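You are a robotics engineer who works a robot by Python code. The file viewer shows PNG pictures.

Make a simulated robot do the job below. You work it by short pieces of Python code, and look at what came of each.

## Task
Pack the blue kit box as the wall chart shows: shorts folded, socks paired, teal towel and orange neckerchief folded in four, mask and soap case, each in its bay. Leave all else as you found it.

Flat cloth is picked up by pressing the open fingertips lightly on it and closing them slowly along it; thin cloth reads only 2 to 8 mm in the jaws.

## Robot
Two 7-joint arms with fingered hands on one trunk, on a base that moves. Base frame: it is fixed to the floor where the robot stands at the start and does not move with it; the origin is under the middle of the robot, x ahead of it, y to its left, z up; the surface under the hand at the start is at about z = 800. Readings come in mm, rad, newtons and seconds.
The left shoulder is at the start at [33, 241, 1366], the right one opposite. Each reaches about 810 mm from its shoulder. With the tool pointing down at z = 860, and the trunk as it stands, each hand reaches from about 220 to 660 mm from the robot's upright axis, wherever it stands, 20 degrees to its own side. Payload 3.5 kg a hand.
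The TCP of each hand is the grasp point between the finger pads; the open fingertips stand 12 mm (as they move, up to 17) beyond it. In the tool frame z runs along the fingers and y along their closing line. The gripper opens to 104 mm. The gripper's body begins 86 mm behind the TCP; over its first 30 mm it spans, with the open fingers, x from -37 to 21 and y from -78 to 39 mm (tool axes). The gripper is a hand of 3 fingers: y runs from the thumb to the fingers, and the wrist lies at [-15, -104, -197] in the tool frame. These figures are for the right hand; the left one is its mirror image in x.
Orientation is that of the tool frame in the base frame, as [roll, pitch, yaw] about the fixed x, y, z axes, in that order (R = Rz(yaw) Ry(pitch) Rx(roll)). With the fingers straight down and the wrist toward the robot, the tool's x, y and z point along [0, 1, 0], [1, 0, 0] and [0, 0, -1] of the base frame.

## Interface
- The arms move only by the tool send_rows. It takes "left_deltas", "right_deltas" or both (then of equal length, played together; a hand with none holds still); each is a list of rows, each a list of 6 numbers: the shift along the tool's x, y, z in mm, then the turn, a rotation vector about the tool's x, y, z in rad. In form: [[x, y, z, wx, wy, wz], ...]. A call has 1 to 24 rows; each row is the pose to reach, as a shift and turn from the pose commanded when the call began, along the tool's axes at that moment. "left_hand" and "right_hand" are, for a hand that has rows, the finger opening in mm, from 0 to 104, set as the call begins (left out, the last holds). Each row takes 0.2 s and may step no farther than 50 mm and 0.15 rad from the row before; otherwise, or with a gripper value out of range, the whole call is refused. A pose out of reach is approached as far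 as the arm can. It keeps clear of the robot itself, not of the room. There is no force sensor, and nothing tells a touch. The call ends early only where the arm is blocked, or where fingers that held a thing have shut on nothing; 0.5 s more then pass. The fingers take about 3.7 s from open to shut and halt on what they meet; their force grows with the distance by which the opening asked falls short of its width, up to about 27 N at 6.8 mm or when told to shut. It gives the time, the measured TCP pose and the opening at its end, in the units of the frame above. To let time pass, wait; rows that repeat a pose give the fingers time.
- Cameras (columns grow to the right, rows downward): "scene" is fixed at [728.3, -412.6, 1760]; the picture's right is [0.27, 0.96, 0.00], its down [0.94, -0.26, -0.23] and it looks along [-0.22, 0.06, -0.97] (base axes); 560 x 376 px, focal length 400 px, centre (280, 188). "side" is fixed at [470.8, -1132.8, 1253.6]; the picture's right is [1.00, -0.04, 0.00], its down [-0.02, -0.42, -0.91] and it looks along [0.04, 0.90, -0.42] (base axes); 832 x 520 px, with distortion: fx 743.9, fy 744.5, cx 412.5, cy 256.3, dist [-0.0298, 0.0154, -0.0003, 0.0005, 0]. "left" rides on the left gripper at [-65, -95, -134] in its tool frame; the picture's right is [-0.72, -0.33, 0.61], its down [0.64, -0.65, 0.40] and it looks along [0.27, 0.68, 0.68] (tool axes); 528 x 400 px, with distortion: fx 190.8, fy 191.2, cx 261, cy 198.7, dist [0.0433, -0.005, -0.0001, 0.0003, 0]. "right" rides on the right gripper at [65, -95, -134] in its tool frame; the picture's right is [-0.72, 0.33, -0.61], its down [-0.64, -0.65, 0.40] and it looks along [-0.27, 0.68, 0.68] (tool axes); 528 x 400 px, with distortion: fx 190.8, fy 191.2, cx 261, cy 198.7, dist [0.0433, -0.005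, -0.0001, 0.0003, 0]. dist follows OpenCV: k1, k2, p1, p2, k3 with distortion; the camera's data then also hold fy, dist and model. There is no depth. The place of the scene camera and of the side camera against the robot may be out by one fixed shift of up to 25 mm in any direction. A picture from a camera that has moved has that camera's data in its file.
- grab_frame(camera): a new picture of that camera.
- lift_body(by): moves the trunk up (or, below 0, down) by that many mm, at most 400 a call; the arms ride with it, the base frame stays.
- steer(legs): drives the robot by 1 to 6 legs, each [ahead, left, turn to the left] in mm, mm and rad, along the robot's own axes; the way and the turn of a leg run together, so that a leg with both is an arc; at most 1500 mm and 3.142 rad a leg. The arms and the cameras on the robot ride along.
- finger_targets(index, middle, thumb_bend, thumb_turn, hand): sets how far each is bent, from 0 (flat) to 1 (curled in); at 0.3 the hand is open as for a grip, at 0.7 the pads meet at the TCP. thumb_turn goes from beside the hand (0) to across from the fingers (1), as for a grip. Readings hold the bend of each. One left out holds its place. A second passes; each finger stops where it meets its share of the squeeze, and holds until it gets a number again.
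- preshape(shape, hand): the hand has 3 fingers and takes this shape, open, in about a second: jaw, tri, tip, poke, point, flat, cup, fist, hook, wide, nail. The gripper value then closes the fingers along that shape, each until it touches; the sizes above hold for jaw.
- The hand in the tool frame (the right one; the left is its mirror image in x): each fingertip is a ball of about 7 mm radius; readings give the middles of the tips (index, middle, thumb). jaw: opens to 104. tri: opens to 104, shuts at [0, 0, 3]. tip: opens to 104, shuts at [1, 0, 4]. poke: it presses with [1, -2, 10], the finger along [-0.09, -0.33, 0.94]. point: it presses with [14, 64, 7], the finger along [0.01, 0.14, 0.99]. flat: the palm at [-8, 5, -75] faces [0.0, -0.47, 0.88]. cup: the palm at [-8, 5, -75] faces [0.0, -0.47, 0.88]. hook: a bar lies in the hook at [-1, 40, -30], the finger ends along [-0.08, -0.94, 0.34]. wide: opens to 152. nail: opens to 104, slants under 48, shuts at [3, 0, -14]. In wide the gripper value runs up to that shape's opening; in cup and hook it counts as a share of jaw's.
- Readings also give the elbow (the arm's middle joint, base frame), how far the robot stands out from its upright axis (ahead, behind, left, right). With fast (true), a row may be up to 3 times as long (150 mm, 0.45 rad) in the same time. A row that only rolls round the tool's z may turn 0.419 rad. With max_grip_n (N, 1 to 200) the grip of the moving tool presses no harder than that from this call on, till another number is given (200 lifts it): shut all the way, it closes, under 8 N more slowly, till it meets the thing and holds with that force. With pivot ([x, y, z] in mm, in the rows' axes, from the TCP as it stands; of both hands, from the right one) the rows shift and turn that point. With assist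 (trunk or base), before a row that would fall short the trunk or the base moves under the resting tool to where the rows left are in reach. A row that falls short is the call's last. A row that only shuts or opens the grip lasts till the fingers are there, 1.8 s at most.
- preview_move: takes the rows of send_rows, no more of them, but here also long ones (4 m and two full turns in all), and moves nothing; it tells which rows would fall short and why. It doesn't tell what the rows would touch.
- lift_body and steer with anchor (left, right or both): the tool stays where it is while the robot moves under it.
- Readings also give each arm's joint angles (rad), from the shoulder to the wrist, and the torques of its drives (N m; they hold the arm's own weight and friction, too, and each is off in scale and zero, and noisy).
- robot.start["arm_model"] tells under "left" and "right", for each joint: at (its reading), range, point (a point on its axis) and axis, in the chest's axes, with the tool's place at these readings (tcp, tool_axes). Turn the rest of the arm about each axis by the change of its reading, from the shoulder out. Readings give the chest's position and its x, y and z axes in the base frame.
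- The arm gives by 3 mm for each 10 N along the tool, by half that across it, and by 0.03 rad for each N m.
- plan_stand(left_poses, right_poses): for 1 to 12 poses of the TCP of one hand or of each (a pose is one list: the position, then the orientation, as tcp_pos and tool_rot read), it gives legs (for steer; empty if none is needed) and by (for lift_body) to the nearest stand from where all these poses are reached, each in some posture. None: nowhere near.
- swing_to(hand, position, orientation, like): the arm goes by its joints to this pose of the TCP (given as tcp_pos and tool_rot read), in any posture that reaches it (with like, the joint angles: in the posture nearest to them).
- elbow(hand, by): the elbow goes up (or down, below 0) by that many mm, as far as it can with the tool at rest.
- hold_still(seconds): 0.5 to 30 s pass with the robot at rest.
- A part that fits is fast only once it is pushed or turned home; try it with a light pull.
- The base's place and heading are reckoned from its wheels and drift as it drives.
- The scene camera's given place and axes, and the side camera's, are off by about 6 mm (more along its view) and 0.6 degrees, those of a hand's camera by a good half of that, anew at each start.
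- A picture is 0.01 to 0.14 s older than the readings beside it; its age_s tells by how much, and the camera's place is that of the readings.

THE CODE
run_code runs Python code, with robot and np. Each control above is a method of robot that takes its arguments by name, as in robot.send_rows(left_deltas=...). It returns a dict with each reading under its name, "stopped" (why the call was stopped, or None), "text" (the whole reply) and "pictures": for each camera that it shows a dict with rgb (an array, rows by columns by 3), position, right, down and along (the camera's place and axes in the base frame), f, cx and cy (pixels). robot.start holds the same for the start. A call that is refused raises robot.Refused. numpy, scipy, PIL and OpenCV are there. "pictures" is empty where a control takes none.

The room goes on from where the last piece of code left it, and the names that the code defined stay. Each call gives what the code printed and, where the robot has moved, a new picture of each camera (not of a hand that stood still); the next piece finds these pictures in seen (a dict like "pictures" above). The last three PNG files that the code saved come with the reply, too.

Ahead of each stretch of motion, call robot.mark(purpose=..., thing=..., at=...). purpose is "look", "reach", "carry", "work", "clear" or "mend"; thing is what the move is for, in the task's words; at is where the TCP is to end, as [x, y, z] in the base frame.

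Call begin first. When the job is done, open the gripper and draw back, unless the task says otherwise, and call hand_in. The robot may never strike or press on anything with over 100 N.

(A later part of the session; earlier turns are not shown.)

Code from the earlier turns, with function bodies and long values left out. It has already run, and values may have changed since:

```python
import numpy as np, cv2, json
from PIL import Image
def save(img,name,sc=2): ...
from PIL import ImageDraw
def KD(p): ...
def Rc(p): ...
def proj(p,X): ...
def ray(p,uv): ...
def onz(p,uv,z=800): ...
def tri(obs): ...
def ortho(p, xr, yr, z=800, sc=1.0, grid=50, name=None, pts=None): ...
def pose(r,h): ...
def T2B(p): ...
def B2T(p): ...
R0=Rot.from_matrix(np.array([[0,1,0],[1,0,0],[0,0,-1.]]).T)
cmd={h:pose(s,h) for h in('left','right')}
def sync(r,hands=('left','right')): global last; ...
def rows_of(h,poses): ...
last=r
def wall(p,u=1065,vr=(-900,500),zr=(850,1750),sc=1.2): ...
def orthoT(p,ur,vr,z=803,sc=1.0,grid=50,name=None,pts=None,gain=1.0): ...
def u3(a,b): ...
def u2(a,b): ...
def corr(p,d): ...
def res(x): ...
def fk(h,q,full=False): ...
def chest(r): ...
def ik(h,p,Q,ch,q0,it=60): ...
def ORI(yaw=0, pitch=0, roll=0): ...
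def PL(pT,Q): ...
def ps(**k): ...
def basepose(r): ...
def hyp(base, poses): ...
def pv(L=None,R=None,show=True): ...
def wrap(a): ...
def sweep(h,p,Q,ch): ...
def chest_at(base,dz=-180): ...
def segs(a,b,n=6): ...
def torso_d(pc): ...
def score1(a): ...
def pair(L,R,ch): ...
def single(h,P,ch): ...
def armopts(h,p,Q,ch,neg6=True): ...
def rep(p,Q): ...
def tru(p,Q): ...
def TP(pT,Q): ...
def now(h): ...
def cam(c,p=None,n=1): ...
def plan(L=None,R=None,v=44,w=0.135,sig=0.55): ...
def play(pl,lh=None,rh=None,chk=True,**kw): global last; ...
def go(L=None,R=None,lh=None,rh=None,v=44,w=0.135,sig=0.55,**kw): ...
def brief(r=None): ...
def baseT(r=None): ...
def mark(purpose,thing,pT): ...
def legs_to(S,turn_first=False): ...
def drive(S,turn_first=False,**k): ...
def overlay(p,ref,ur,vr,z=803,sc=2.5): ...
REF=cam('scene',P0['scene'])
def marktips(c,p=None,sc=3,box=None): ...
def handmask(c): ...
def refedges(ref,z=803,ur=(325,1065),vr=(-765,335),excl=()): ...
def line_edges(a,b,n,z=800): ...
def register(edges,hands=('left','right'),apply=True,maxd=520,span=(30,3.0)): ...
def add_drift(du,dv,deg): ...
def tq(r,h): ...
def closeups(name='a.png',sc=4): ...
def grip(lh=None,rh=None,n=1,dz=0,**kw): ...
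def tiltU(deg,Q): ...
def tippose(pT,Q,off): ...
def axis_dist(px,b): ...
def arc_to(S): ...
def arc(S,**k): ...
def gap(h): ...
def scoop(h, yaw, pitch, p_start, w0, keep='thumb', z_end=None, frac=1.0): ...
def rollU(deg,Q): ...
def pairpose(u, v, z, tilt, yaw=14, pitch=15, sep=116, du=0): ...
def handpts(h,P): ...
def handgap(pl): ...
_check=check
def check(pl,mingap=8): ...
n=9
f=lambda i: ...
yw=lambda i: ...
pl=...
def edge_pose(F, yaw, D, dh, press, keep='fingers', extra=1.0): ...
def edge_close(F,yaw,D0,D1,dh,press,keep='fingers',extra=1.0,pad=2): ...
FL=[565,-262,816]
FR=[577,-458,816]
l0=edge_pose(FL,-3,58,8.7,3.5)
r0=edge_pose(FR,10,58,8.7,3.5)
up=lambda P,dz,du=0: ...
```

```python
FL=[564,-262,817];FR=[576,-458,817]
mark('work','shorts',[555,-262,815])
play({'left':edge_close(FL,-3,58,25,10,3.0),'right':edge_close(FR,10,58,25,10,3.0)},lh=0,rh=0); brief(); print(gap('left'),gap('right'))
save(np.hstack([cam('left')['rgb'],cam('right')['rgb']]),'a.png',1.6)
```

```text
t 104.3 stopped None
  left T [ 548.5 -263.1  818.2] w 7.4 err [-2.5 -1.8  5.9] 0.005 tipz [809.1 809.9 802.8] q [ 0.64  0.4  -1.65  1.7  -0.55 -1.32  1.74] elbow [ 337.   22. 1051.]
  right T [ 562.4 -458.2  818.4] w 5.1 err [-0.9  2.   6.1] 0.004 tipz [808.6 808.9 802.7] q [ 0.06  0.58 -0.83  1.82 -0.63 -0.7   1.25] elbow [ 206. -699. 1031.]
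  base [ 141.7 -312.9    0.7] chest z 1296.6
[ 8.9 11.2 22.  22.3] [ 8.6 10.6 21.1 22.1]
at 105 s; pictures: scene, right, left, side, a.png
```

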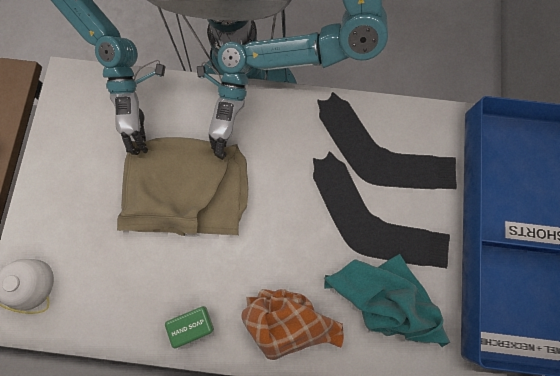

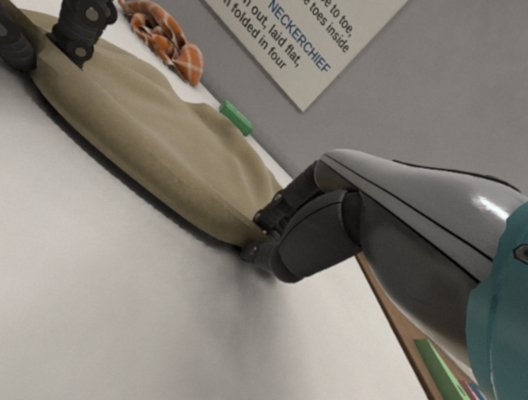

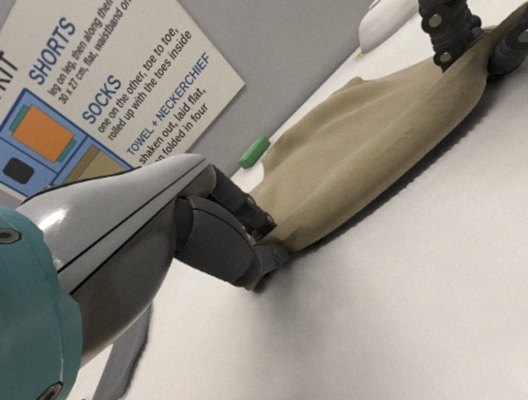

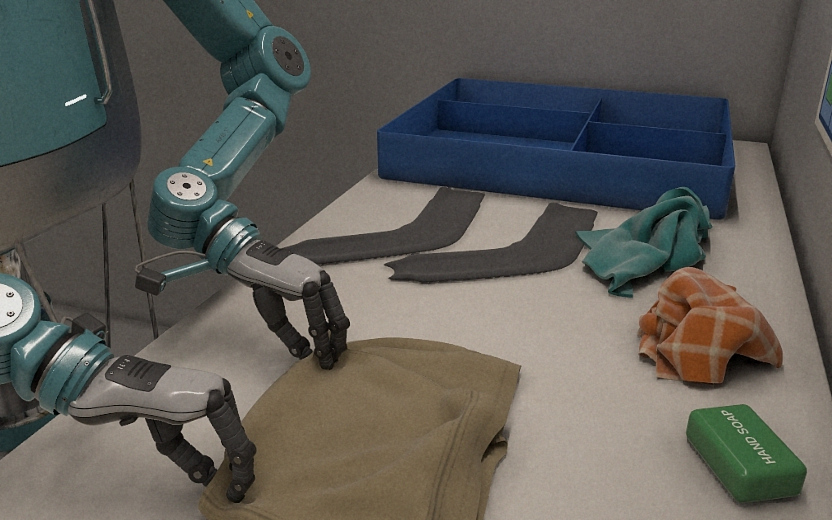

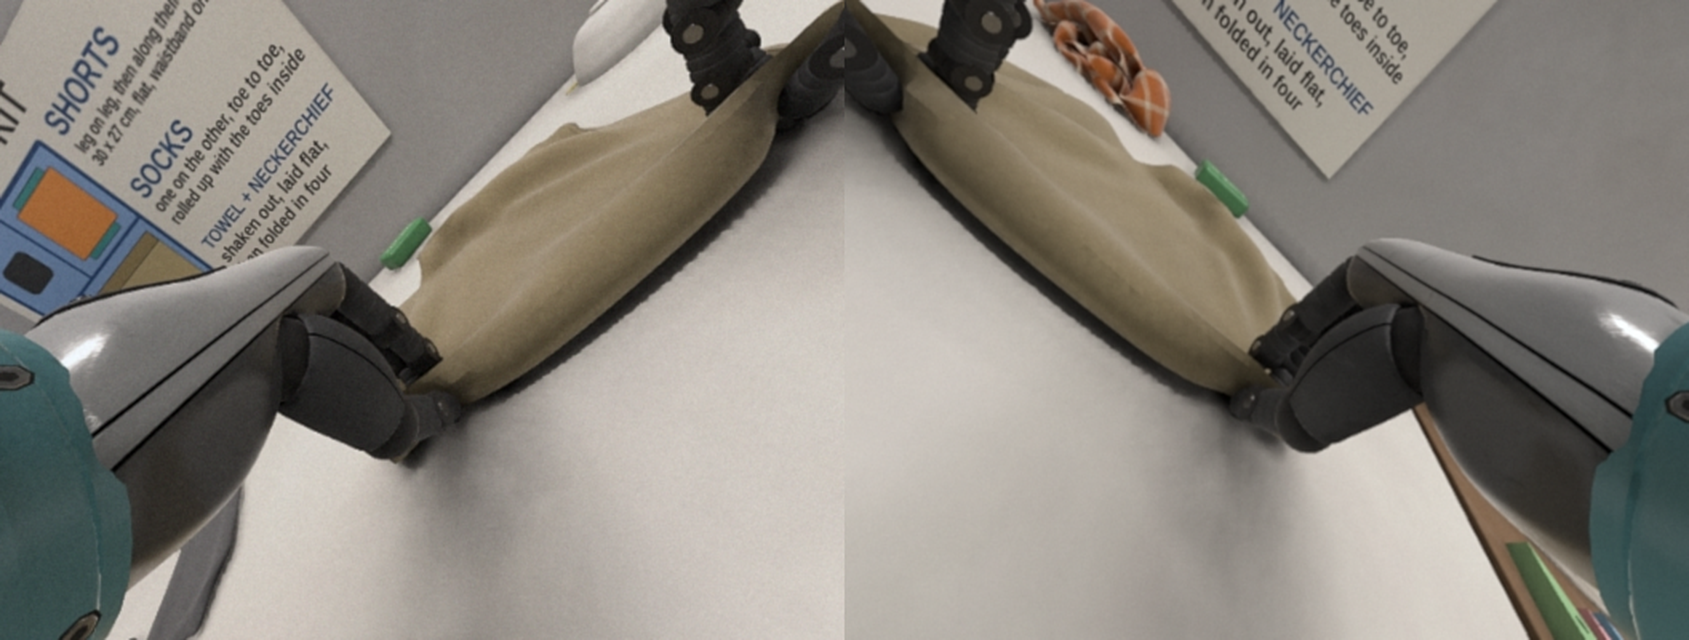

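```python
S3=(70,300,15)
def pk(u,v,z,pitch,sep=194,yl=-3,yr=10): return TP([u,v+sep/2,z],ORI(yl,pitch)),TP([u,v-sep/2,z],ORI(yr,pitch))
W=[pk(655,492,1135,15),pk(650,492,1030,15),pk(560,492,935,15),pk(462,492,828,12)]
for S in[(70,300,15),(90,330,15),(90,330,22)]:
    print(S); pv(hyp(S,[w[0] for w in W]),hyp(S,[w[1] for w in W]))
    print([ (round(a[0])) for a in [pair((tru(*w[0])),(tru(*w[1])),chest_at(S,-70)) for w in W]])
mark('carry','shorts',[630,-262,1135])
W1=[(TP([552,-263,845],ORI(-3,24)),TP([564,-457,845],ORI(10,24))),pk(640,-360,1010,18),pk(650,-360,1135,15)]
go([w[0] for w in W1],[w[1] for w in W1],v=[16,30,34]); brief(); print(gap('left'),gap('right'),last['stands out'])
```

```text
(70, 300, 15)
every row is in reach
[44, 44, 44, 34]
(90, 330, 15)
every row is in reach
[44, 44, 44, 10]
(90, 330, 22)
every row is in reach
[44, 44, 44, 11]
t 108.4 stopped None
  left T [ 649.9 -263.8 1134. ] w 0.0 err [-0.1 -0.8 -1. ] 0.003 tipz [1123.7 1122.9 1119.4] q [ 1.24  0.37 -1.14  2.01  0.42 -1.73  1.18] elbow [ 455.   15. 1195.]
  right T [ 650.3 -457.2 1133.6] w 0.0 err [ 0.3 -0.2 -1.4] 0.005 tipz [1123.  1122.  1120.4] q [ 0.9   0.59 -0.68  2.18  0.49 -1.61  0.77] elbow [ 397. -703. 1138.]
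  base [ 141.7 -312.9    0.7] chest z 1297.1
[ 4.   5.5 17.5 15.5] [ 5.   7.6 17.6 18.3] [540.0, 240.0, 390.0, 470.0]
at 109 s; pictures: scene, right, left, side
```

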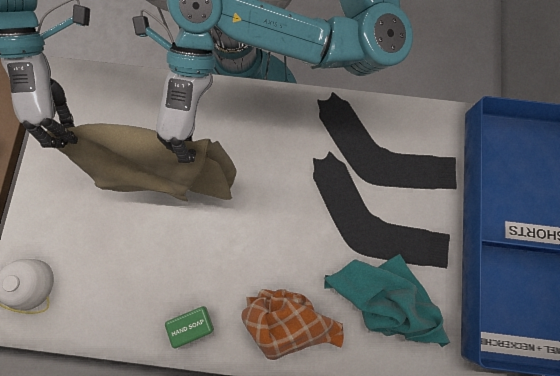

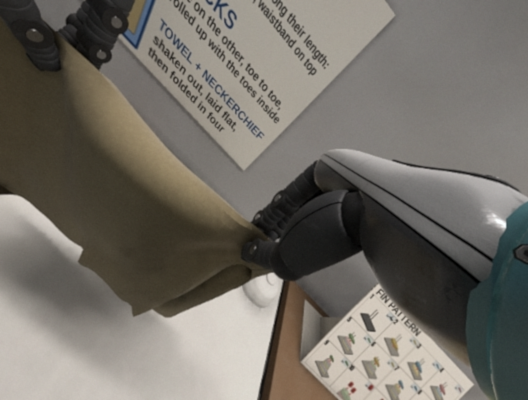

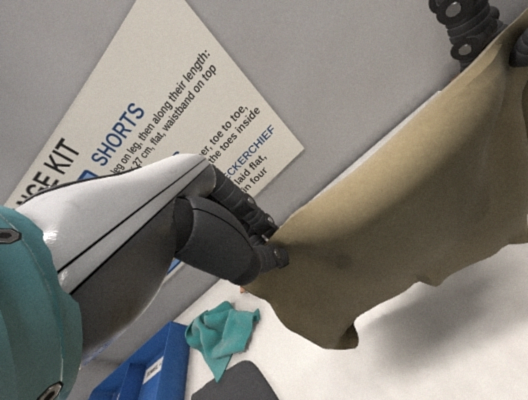

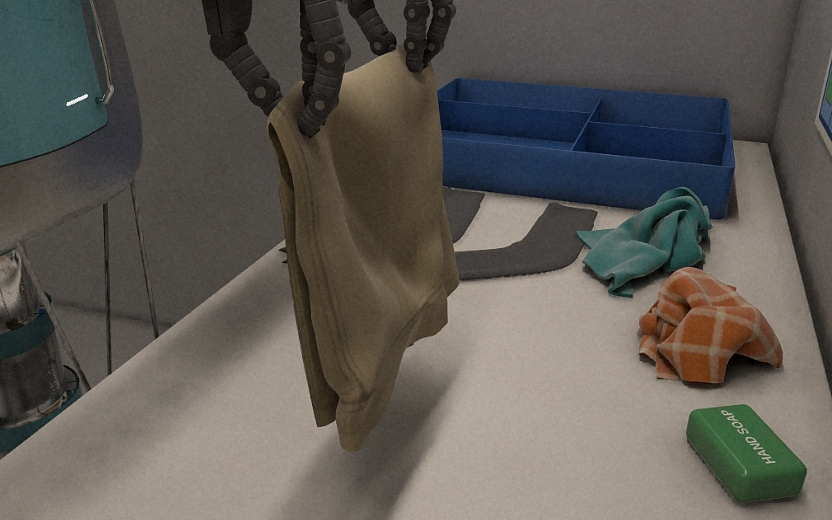

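```python
sd=cam('side'); rr=cam('right')
print([ (B2T(a[0]).round(),a[1]) for a in [tri([(sd,(352,451)),(rr,(168,316))]),tri([(sd,(320,427)),(rr,(135,315))])]])
def onv(p,px,v):
    d=B2T(ray(p,px)[0]); o=B2T(p['position']); return o+d*(v-o[1])/d[1]
def onu(p,px,u):
    d=B2T(ray(p,px)[0]); o=B2T(p['position']); return o+d*(u-o[0])/d[0]
zlow=onv(sd,(352,451),-470)[2]; print(zlow)
if zlow>900:
    mark('carry','shorts',[573,386,1135])
    arc(S3); brief(); print(last['stands out'])
```

```text
[(array([ 674., -477.,  892.]), [8.9, 8.9]), (array([ 643., -445.,  886.]), [1.3, 1.3])]
892.0348325583861
at 113 s; pictures: none, as the robot has not moved
```

```python
a=pk(645,492,1170,15)
mark('carry','shorts',[645,492,1170])
go(hyp(S3,[a[0]]),hyp(S3,[a[1]]),v=26); 
arc(S3); brief(); print(last['stands out'],gap('left'),gap('right'))
marktips('side',sc=3,box=(350,0,832,260)).save('a.png')
```

```text
t 119.0 stopped None
  left T [ 654.7  585.3 1168.5] w 0.0 err [0. 0. 0.] 0.0 tipz [1158.2 1157.5 1153.2] q [ 1.34  0.55 -0.99  1.57  0.81 -1.21  0.57] elbow [ 281.  740. 1231.]
  right T [ 653.8  391.2 1168.3] w 0.0 err [0. 0. 0.] 0.0 tipz [1158.3 1156.8 1155.1] q [ 1.24  0.2  -0.94  1.68  0.3  -1.74  1.  ] elbow [ 462.  110. 1196.]
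  base [ 79.2 299.8  14. ] chest z 1296.6
[670.0, 240.0, 460.0, 340.0] [ 6.1  7.6 19.7 17.7] [ 5.3  7.6 18.1 18.3]
at 120 s; pictures: scene, right, left, side, a.png
```

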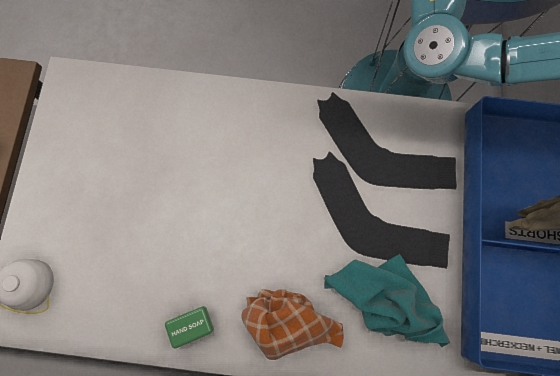

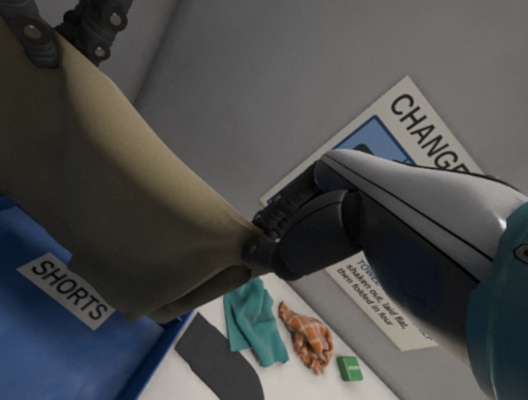

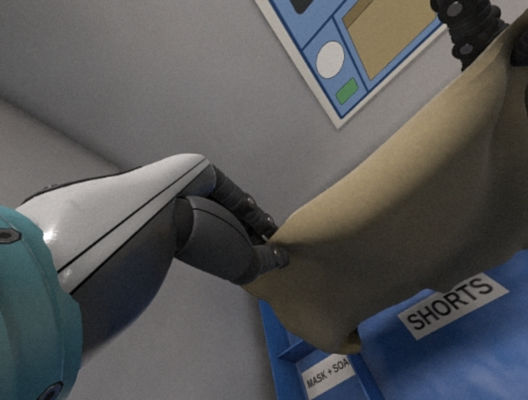

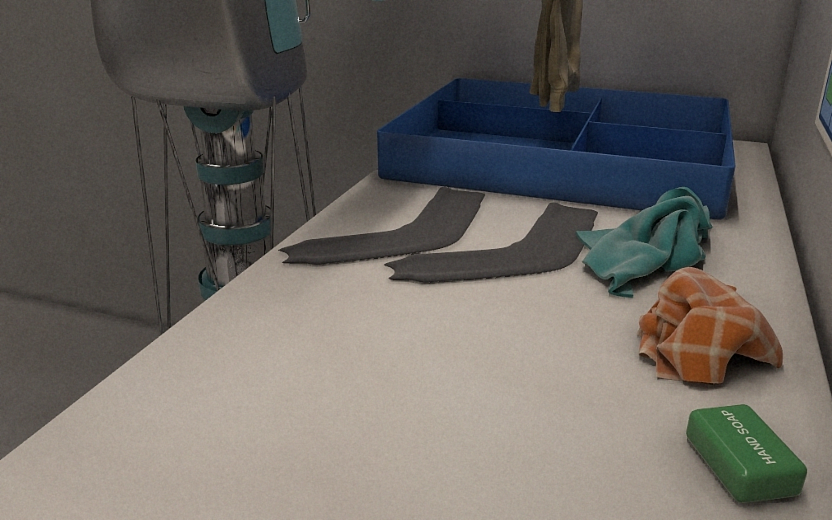

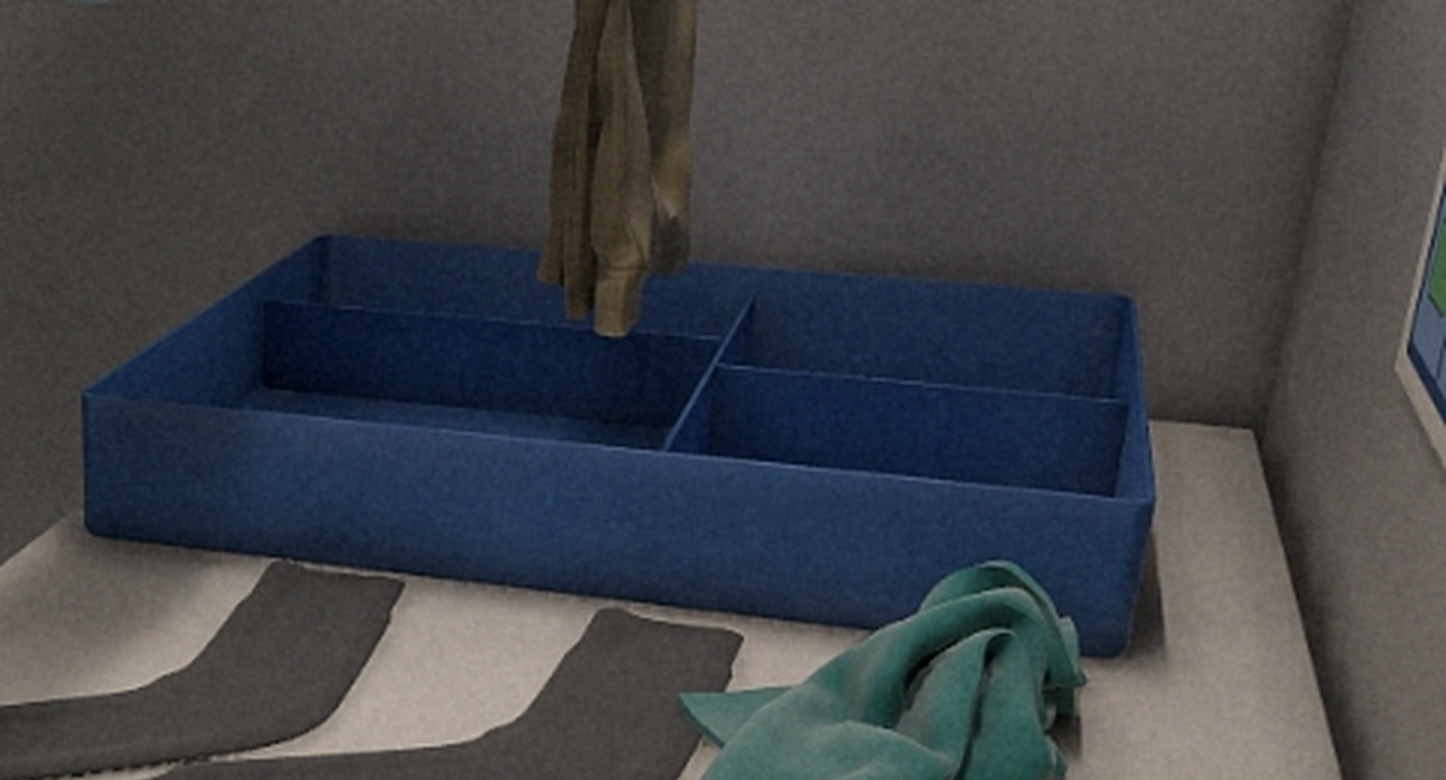

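```python
E_sock=refedges(REF,z=806,ur=(350,740),vr=(-50,318))
E_lab=refedges(REF,z=804,ur=(625,688),vr=(420,545))
register([E_sock,E_lab,E_lab],span=(25,2),maxd=650); brief()
def wire(p,sc=2,lines=None):
    I=Image.fromarray(np.clip(p['rgb']*1.4,0,255).astype(np.uint8)).resize((p['rgb'].shape[1]*sc,p['rgb'].shape[0]*sc),Image.LANCZOS); d=ImageDraw.Draw(I)
    for a,b in (lines or BOX):
        uv=(proj(p,T2B(np.linspace(a,b,30)))+.5)*sc-.5
        for q in uv: d.ellipse([q[0]-1,q[1]-1,q[0]+1,q[1]+1],fill=(255,255,0))
    return np.array(I)
BOX=[((366,337,887),(957,337,887)),((366,825,887),(957,825,887)),((366,337,887),(366,825,887)),((957,337,887),(957,825,887)),((700,337,868),(700,825,868)),((368,680,868),(700,680,868)),((700,610,868),(955,610,868)),((368,680,803),(700,680,803)),((700,340,803),(700,680,803))]
Image.fromarray(np.hstack([wire(cam('left',n=3))[300:,300:],wire(cam('right',n=3))[300:,:756]])).save('a.png')
```

```text
drift du,dv,deg [-2.  -1.2] 0.82 score 0.53 [812, 895]
t 119.0 stopped None
  left T [ 648.5  592.3 1168.5] w 0.0 err [0. 0. 0.] 0.0 tipz [1158.2 1157.5 1153.2] q [ 1.34  0.55 -0.99  1.57  0.81 -1.21  0.57] elbow [ 272.  742. 1231.]
  right T [ 650.4  398.1 1168.3] w 0.0 err [0. 0. 0.] 0.0 tipz [1158.3 1156.8 1155.1] q [ 1.24  0.2  -0.94  1.68  0.3  -1.74  1.  ] elbow [ 462.  115. 1196.]
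  base [ 77.2 298.6  14.8] chest z 1296.6
at 120 s; pictures: a.png
```

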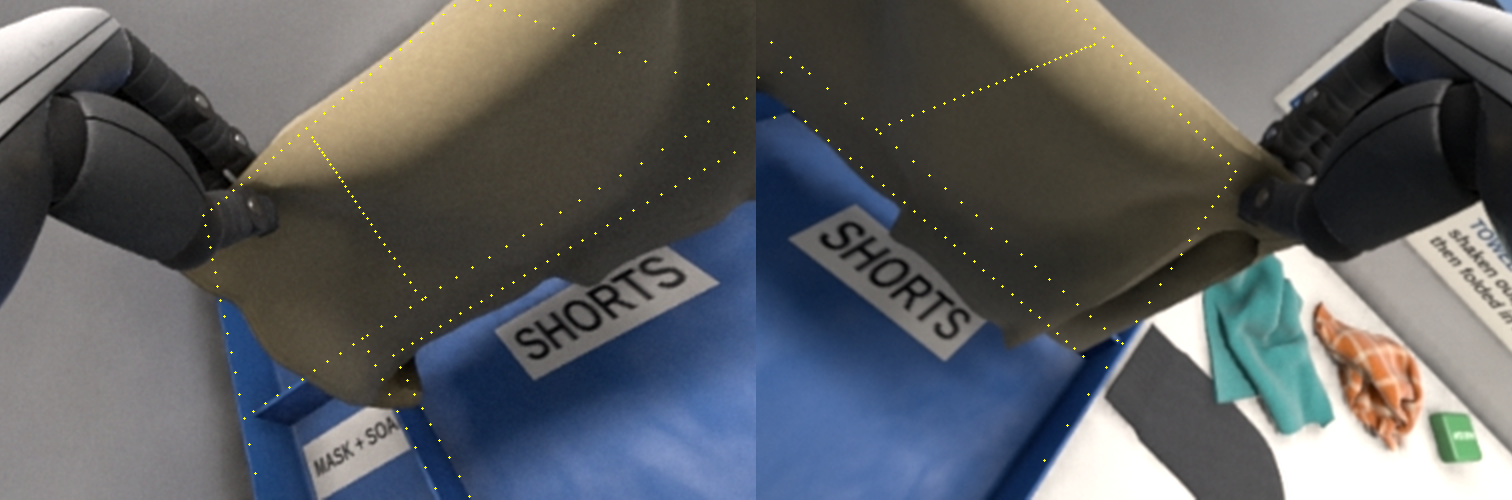

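```python
W=[pk(632,495,1075,15),pk(590,495,1010,15),pk(520,495,935,13)]
mark('carry','shorts',[442,495,822])
go([w[0] for w in W],[w[1] for w in W],v=[30,26,26]); brief()
Image.fromarray(np.hstack([wire(cam('left',n=2))[200:,300:],wire(cam('right',n=2))[200:,:756]])).save('a.png')
save(cam('side',n=2)['rgb'][:240,350:780],'b.png',3.5)
```

```text
t 122.9 stopped None
  left T [520.  591.7 935. ] w 0.0 err [ 0.  -0.3  0. ] 0.003 tipz [924.5 925.  920.2] q [ 0.72  0.81 -1.07  1.92  0.32 -0.9   0.87] elbow [ 147.  775. 1124.]
  right T [519.5 397.9 934.7] w 0.0 err [-0.5 -0.  -0.3] 0.003 tipz [924.2 923.  922. ] q [ 0.74  0.25 -1.29  1.86 -0.13 -1.62  1.35] elbow [ 379.   79. 1067.]
  base [ 77.2 298.9  14.8] chest z 1296.5
at 123 s; pictures: scene, right, left, side, a.png, b.png
```

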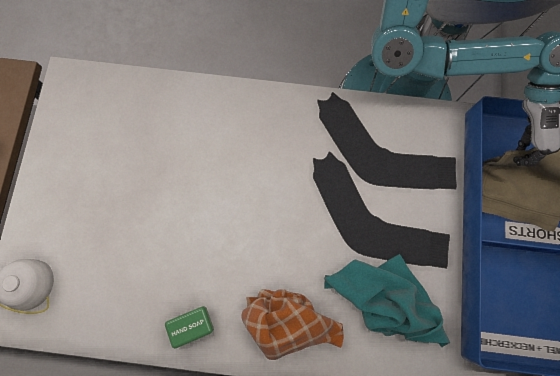

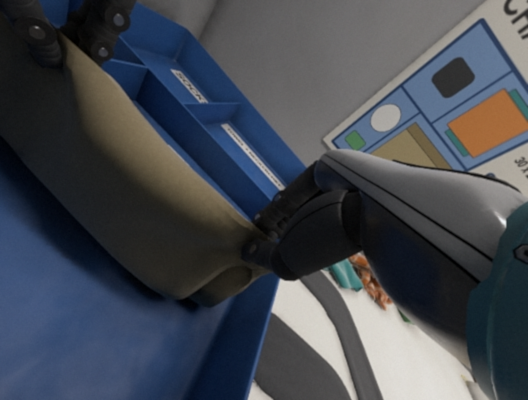

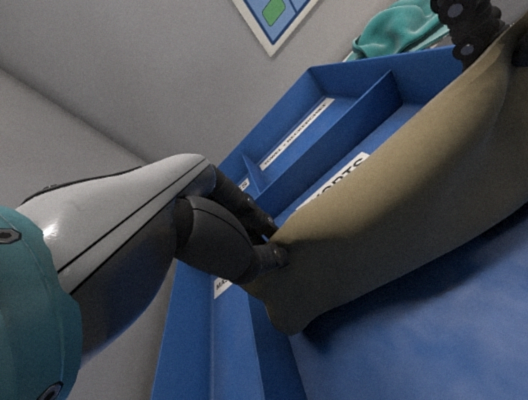

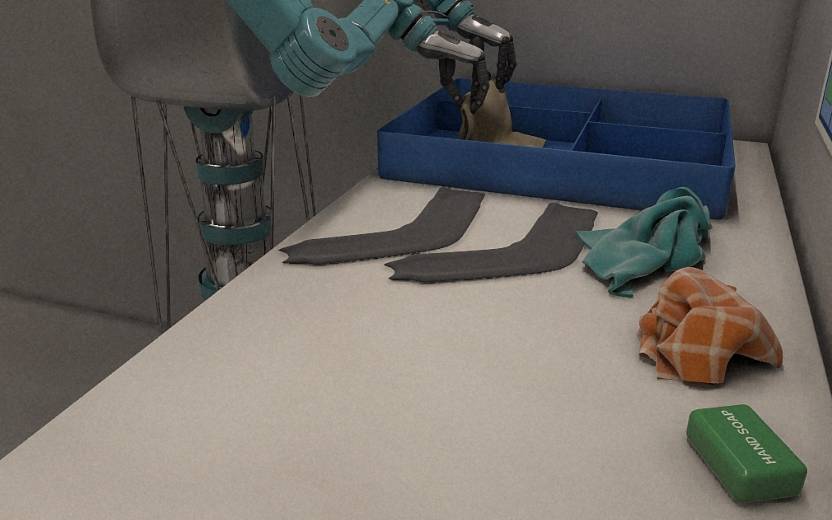

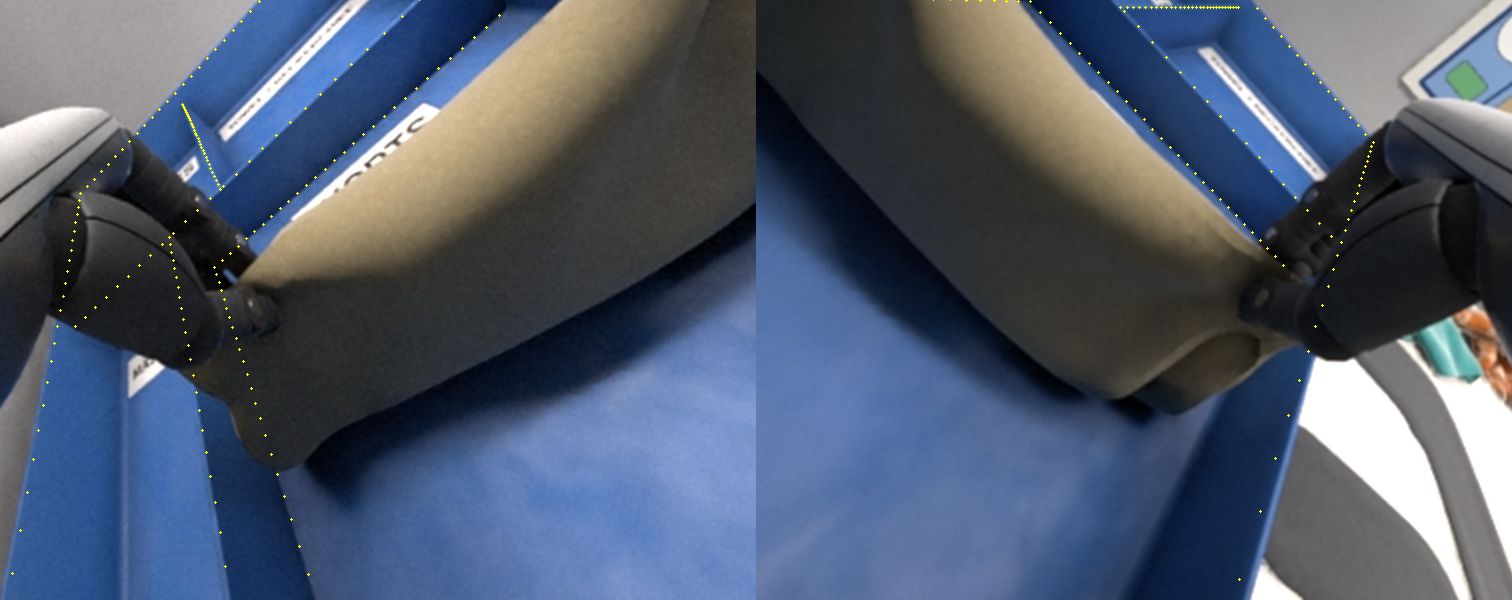

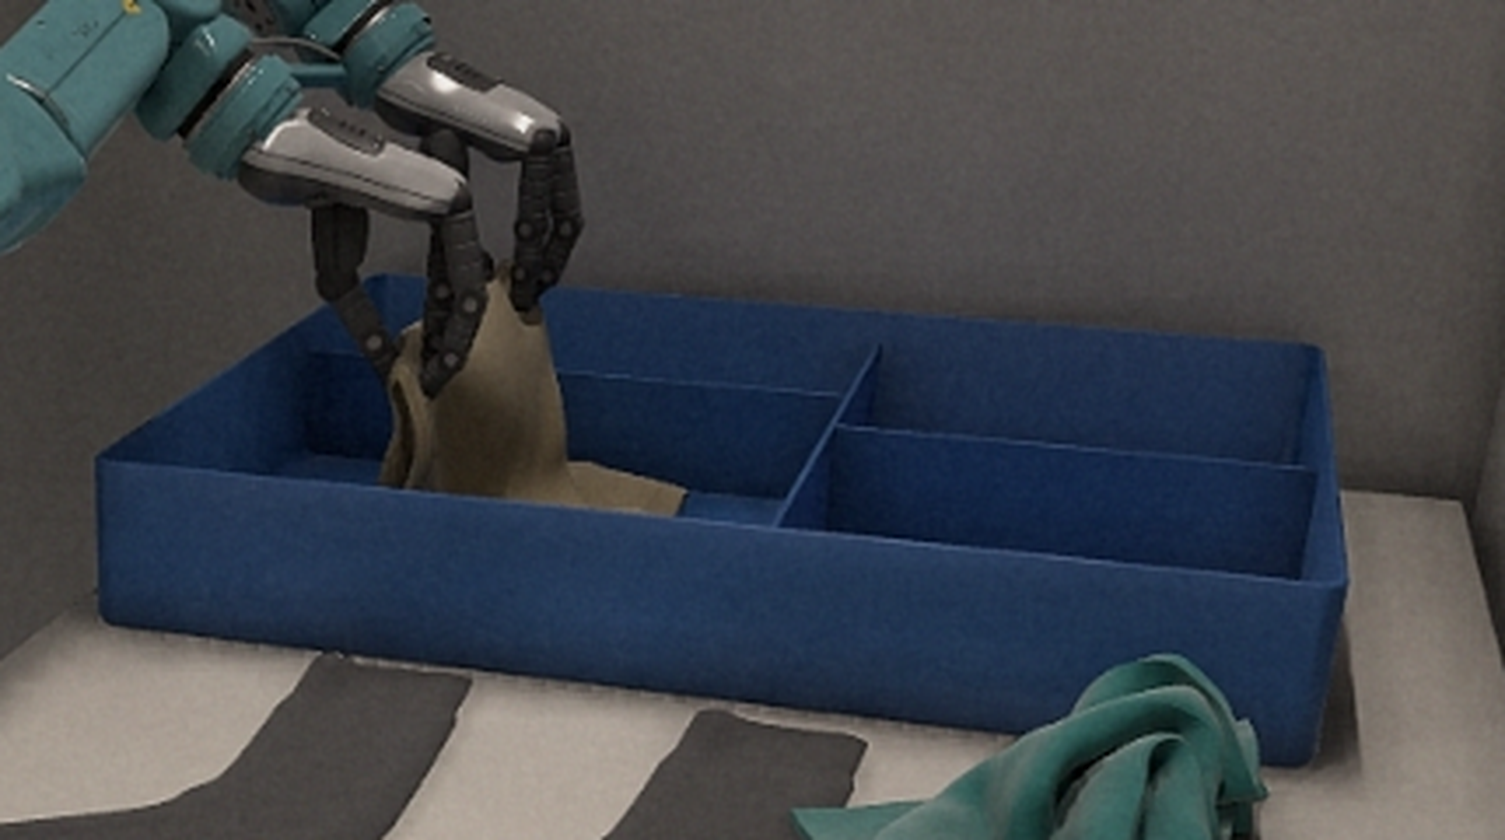

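```python
print(last['stands out'])
r=robot.elbow(hand='left',by=-70); last=r; brief(); print(r['stands out'])
W=[pk(455,495,865,8),pk(433,495,822,5)]
o=sweep('left',*W[1][0],chest(last)); k=(o['mg']>0.03)&(o['q'][:,5]<0)
el=B2T(tru(o['el'][k],R0)[0]); print(np.c_[el.round(),o['q'][k].round(2)][::2])
```

```text
[540.0, 240.0, 520.0, 350.0]
t 124.3 stopped None
  left T [520.  591.8 935.2] w 0.0 err [-0.  -0.2  0.2] 0.002 tipz [924.7 925.2 920.4] q [ 0.39  0.57 -0.58  1.92  0.34 -1.02  0.44] elbow [ 118.  715. 1055.]
  right T [519.8 397.7 935. ] w 0.0 err [-0.2 -0.3  0. ] 0.003 tipz [924.5 923.3 922.3] q [ 0.74  0.25 -1.28  1.86 -0.13 -1.62  1.35] elbow [ 379.   79. 1068.]
  base [ 77.2 298.9  14.8] chest z 1296.9
[540.0, 240.0, 470.0, 350.0]
[[  81.    456.   1006.     -0.02   -0.33    0.29    1.87    0.2    -1.12   -0.77]
 [  63.    488.    998.     -0.05   -0.2     0.17    1.87    0.22   -1.09   -0.61]
 [  49.    522.    993.     -0.07   -0.06    0.06    1.87    0.24   -1.06   -0.45]
 [  39.    558.    994.     -0.07    0.07   -0.05    1.87    0.26   -1.02   -0.28]
 [  34.    595.    998.     -0.05    0.21   -0.16    1.87    0.26   -0.98   -0.12]
 [  34.    632.   1007.     -0.02    0.34   -0.28    1.87    0.26   -0.95    0.05]
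 [  38.    667.   1020.      0.03    0.47   -0.41    1.87    0.26   -0.91    0.23]
 [  48.    699.   1037.      0.1     0.59   -0.56    1.87    0.24   -0.87    0.41]
 [  62.    728.   1057.      0.2     0.69   -0.73    1.87    0.21   -0.84    0.6 ]
 [  80.    752.   1079.      0.34    0.78   -0.93    1.87    0.18   -0.81    0.79]
 [ 101.    771.   1103.      0.51    0.85   -1.17    1.87    0.14   -0.79    0.99]
 [ 126.    784.   1128.      0.71    0.89   -1.43    1.87    0.09   -0.77    1.2 ]
 [ 152.    791.   1154.      0.92    0.89   -1.71    1.87    0.03   -0.76    1.4 ]
 [ 180.    792.   1179.      1.13    0.85   -1.97    1.87   -0.02   -0.76    1.61]
 [ 208.    786.   1203.      1.3     0.78   -2.21    1.87   -0.07   -0.77    1.82]
 [ 236.    774.   1225.      1.43    0.69   -2.41    1.87   -0.12   -0.78    2.03]]
at 124 s; pictures: scene, side
```

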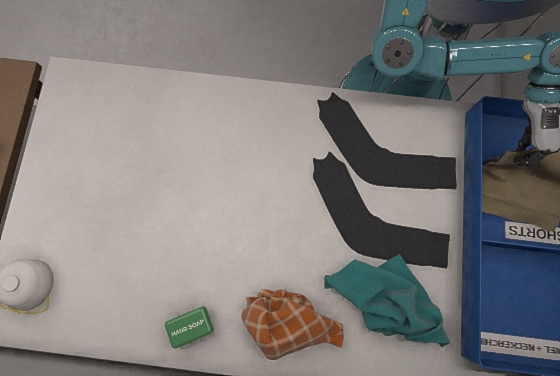

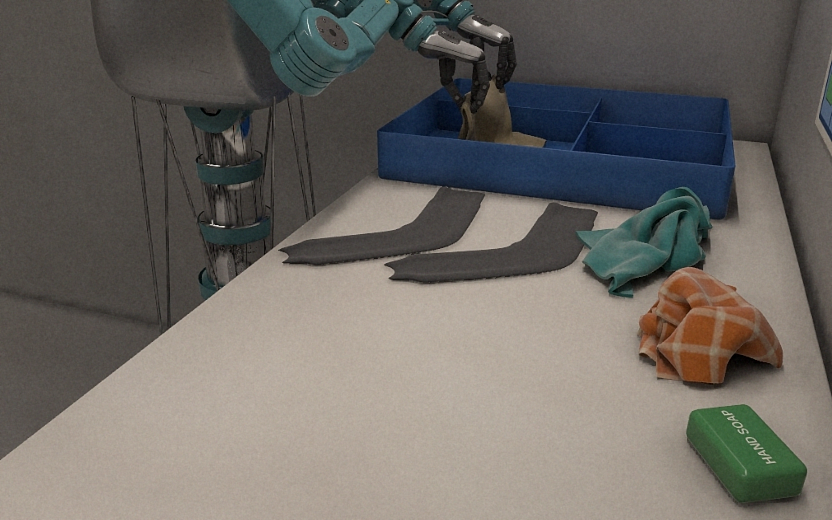

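```python
mark('carry','shorts',[433,495,822])
go([w[0] for w in W],[w[1] for w in W],v=[24,16],sig=0.45); brief()
mark('clear','shorts',[470,495,950])
n=5; a=[pk(433+2*(i+1),495,822+1.0*i,5) for i in range(n)]
play({'left':[x[0] for x in a],'right':[x[1] for x in a]},lh=28,rh=28)
W=[pk(437,495,865,5),pk(470,495,960,8)]
go([w[0] for w in W],[w[1] for w in W],v=[18,34]); brief()
Image.fromarray(np.hstack([wire(cam('left',n=2))[:,300:],wire(cam('right',n=2))[:,:756]])).save('a.png')
a=np.array(orthoT(cam('left',n=2),(350,720),(320,700),z=815,sc=2,gain=1.4)); b=np.array(orthoT(cam('right',n=2),(350,720),(320,700),z=815,sc=2,gain=1.4)); Image.fromarray(np.hstack([a,b])).save('b.png')
```

```text
t 126.4 stopped None
  left T [435.4 590.9 829.3] w 0.0 err [ 2.3 -1.1  7.3] 0.016 tipz [819.1 818.9 816.4] q [ 0.13  0.63 -0.6   1.88  0.24 -0.86  0.47] elbow [  52.  710. 1044.]
  right T [433.2 399.9 827.7] w 0.0 err [0.2 1.9 5.7] 0.01 tipz [816.9 816.5 816.8] q [ 0.56  0.2  -1.42  1.71 -0.22 -1.53  1.5 ] elbow [ 329.   84. 1032.]
  base [ 77.2 298.9  14.8] chest z 1296.9
t 130.3 stopped None
  left T [470.  591.4 960.4] w 27.8 err [-0.  -0.6  0.4] 0.004 tipz [952.2 951.2 947.1] q [ 0.34  0.66 -0.54  2.13  0.41 -1.22  0.48] elbow [  99.  733. 1064.]
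  right T [470.  398.1 961. ] w 25.3 err [0.  0.1 1. ] 0.004 tipz [952.6 953.1 947.6] q [ 0.73  0.21 -1.27  2.   -0.07 -1.83  1.32] elbow [ 374.   92. 1064.]
  base [ 77.1 298.9  14.8] chest z 1296.5
at 130 s; pictures: scene, right, left, side, a.png, b.png
```

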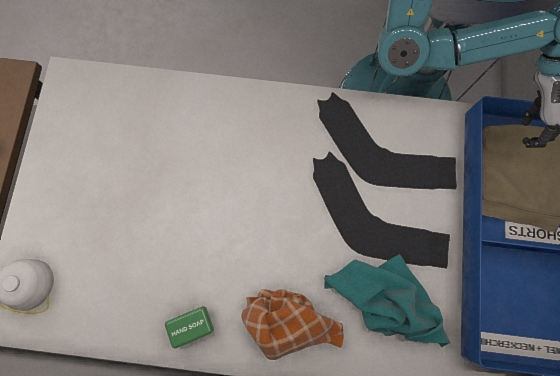

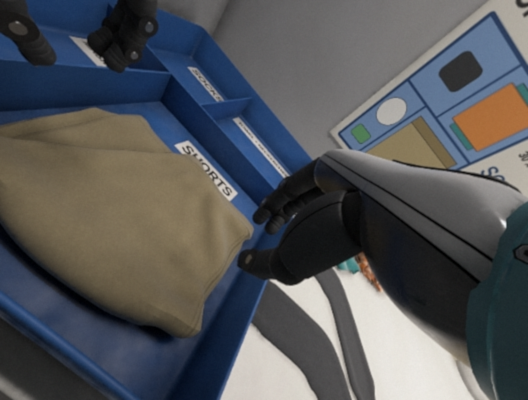

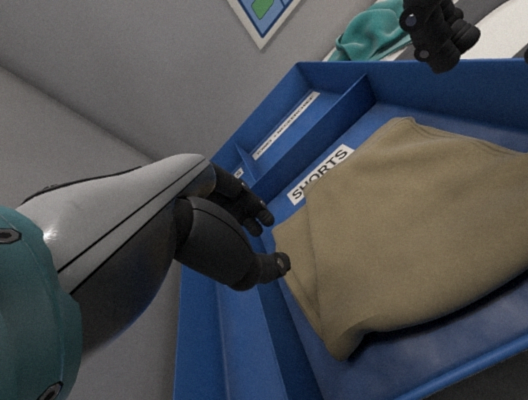

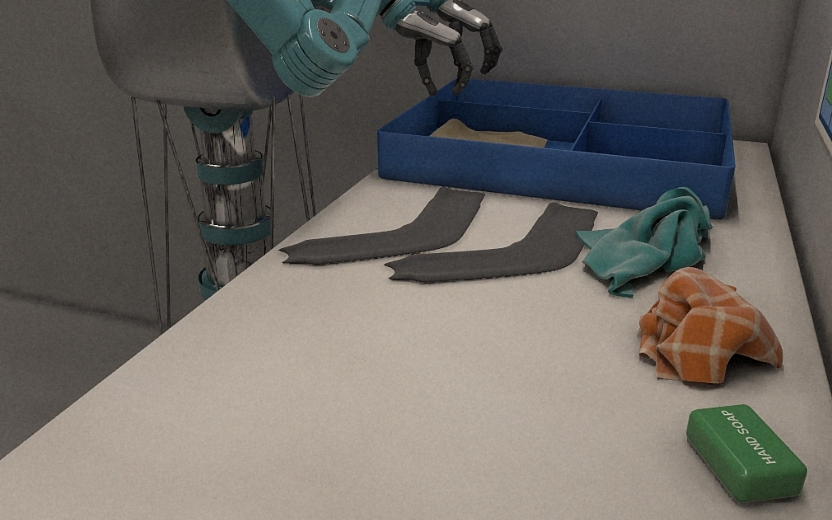

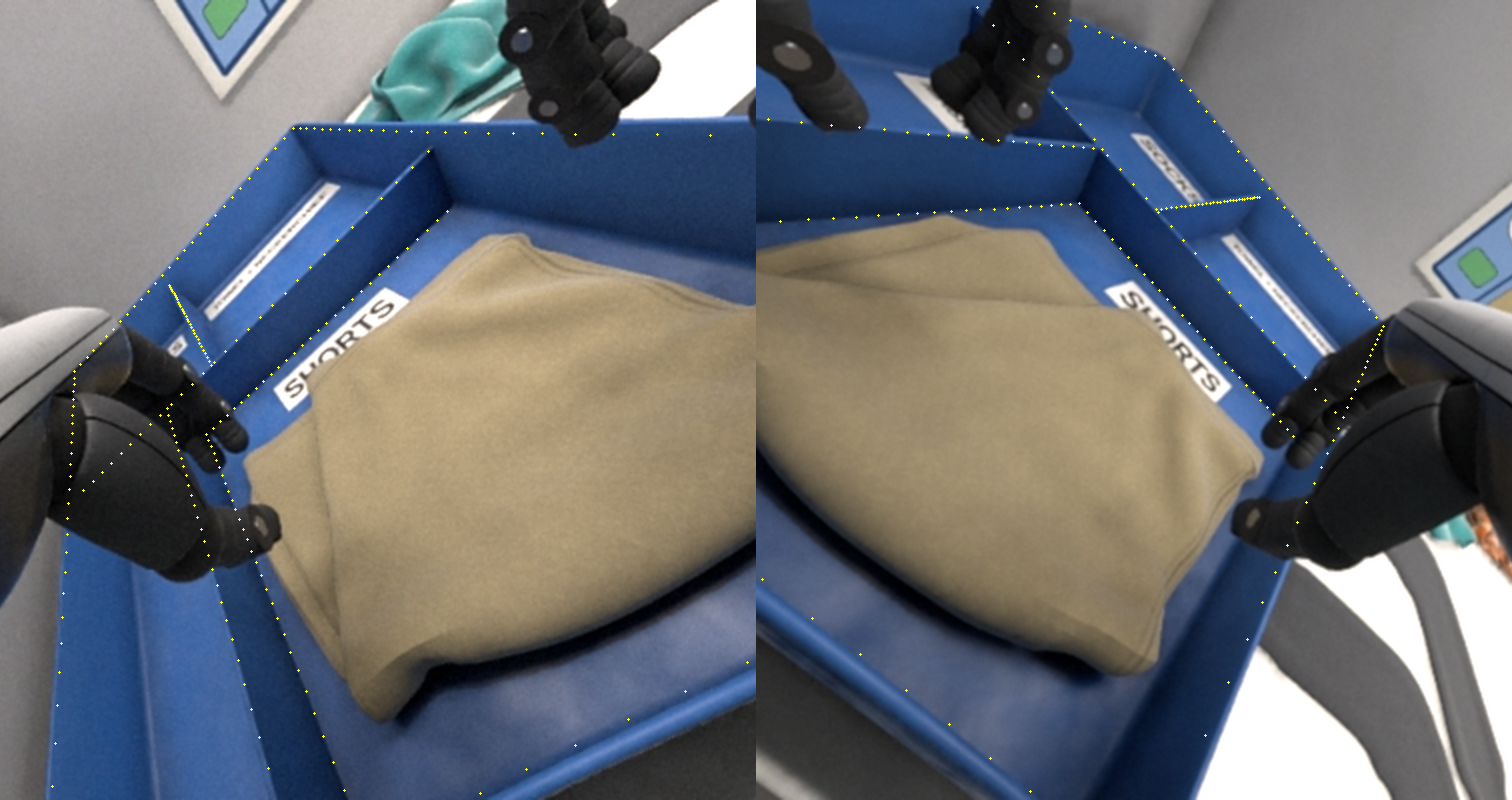

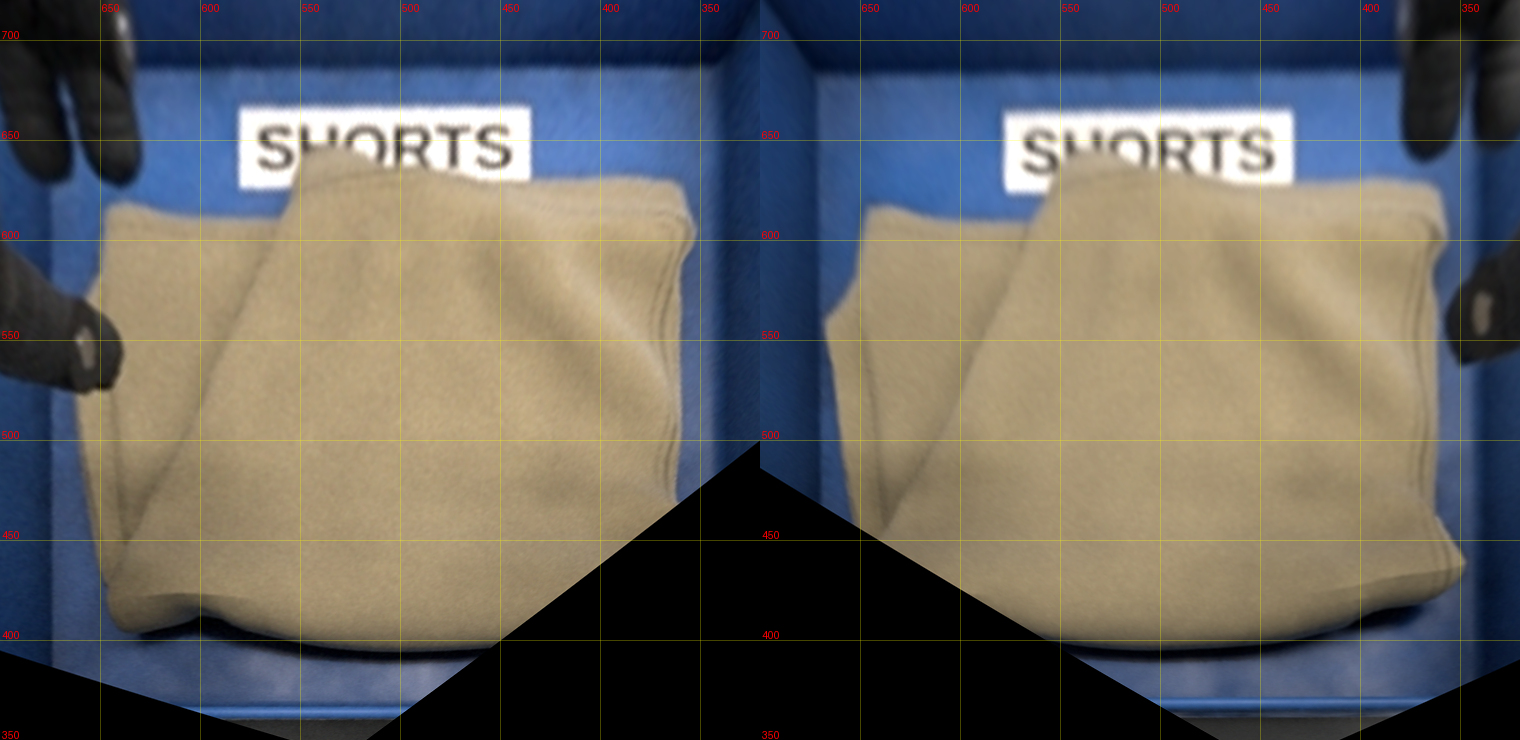

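```python
sd=cam('side',n=4); sc_=cam('scene',n=4); cl=cam('left',n=3); cr=cam('right',n=3)
save(np.clip(sd['rgb'][90:170,410:600]*1.6,0,255).astype(np.uint8),'a.png',8)
orthoT(sc_,(350,720),(300,560),z=815,sc=3,gain=1.5,name='b.png')
print(onv(sd,(452,119),610).round(),onv(sd,(519,132),550).round(),onv(sd,(480,130),620).round())
for nm,o in {'waistR':[(cl,((300+526)/2,236/2)),(cr,((1258-756)/2,470/2))],'waistL':[(cl,((300+310)/2,378/2)),(cr,((1135-756)/2,315/2))]}.items():
    X,e=tri(o); print(nm,B2T(X).round(),e)
```

```text
[421. 610. 848.] [576. 550. 850.] [479. 620. 828.]
waistR [584. 365. 835.] [2.7, 2.7]
waistL [633. 544. 817.] [2.7, 2.7]
at 130 s; pictures: a.png, b.png
```

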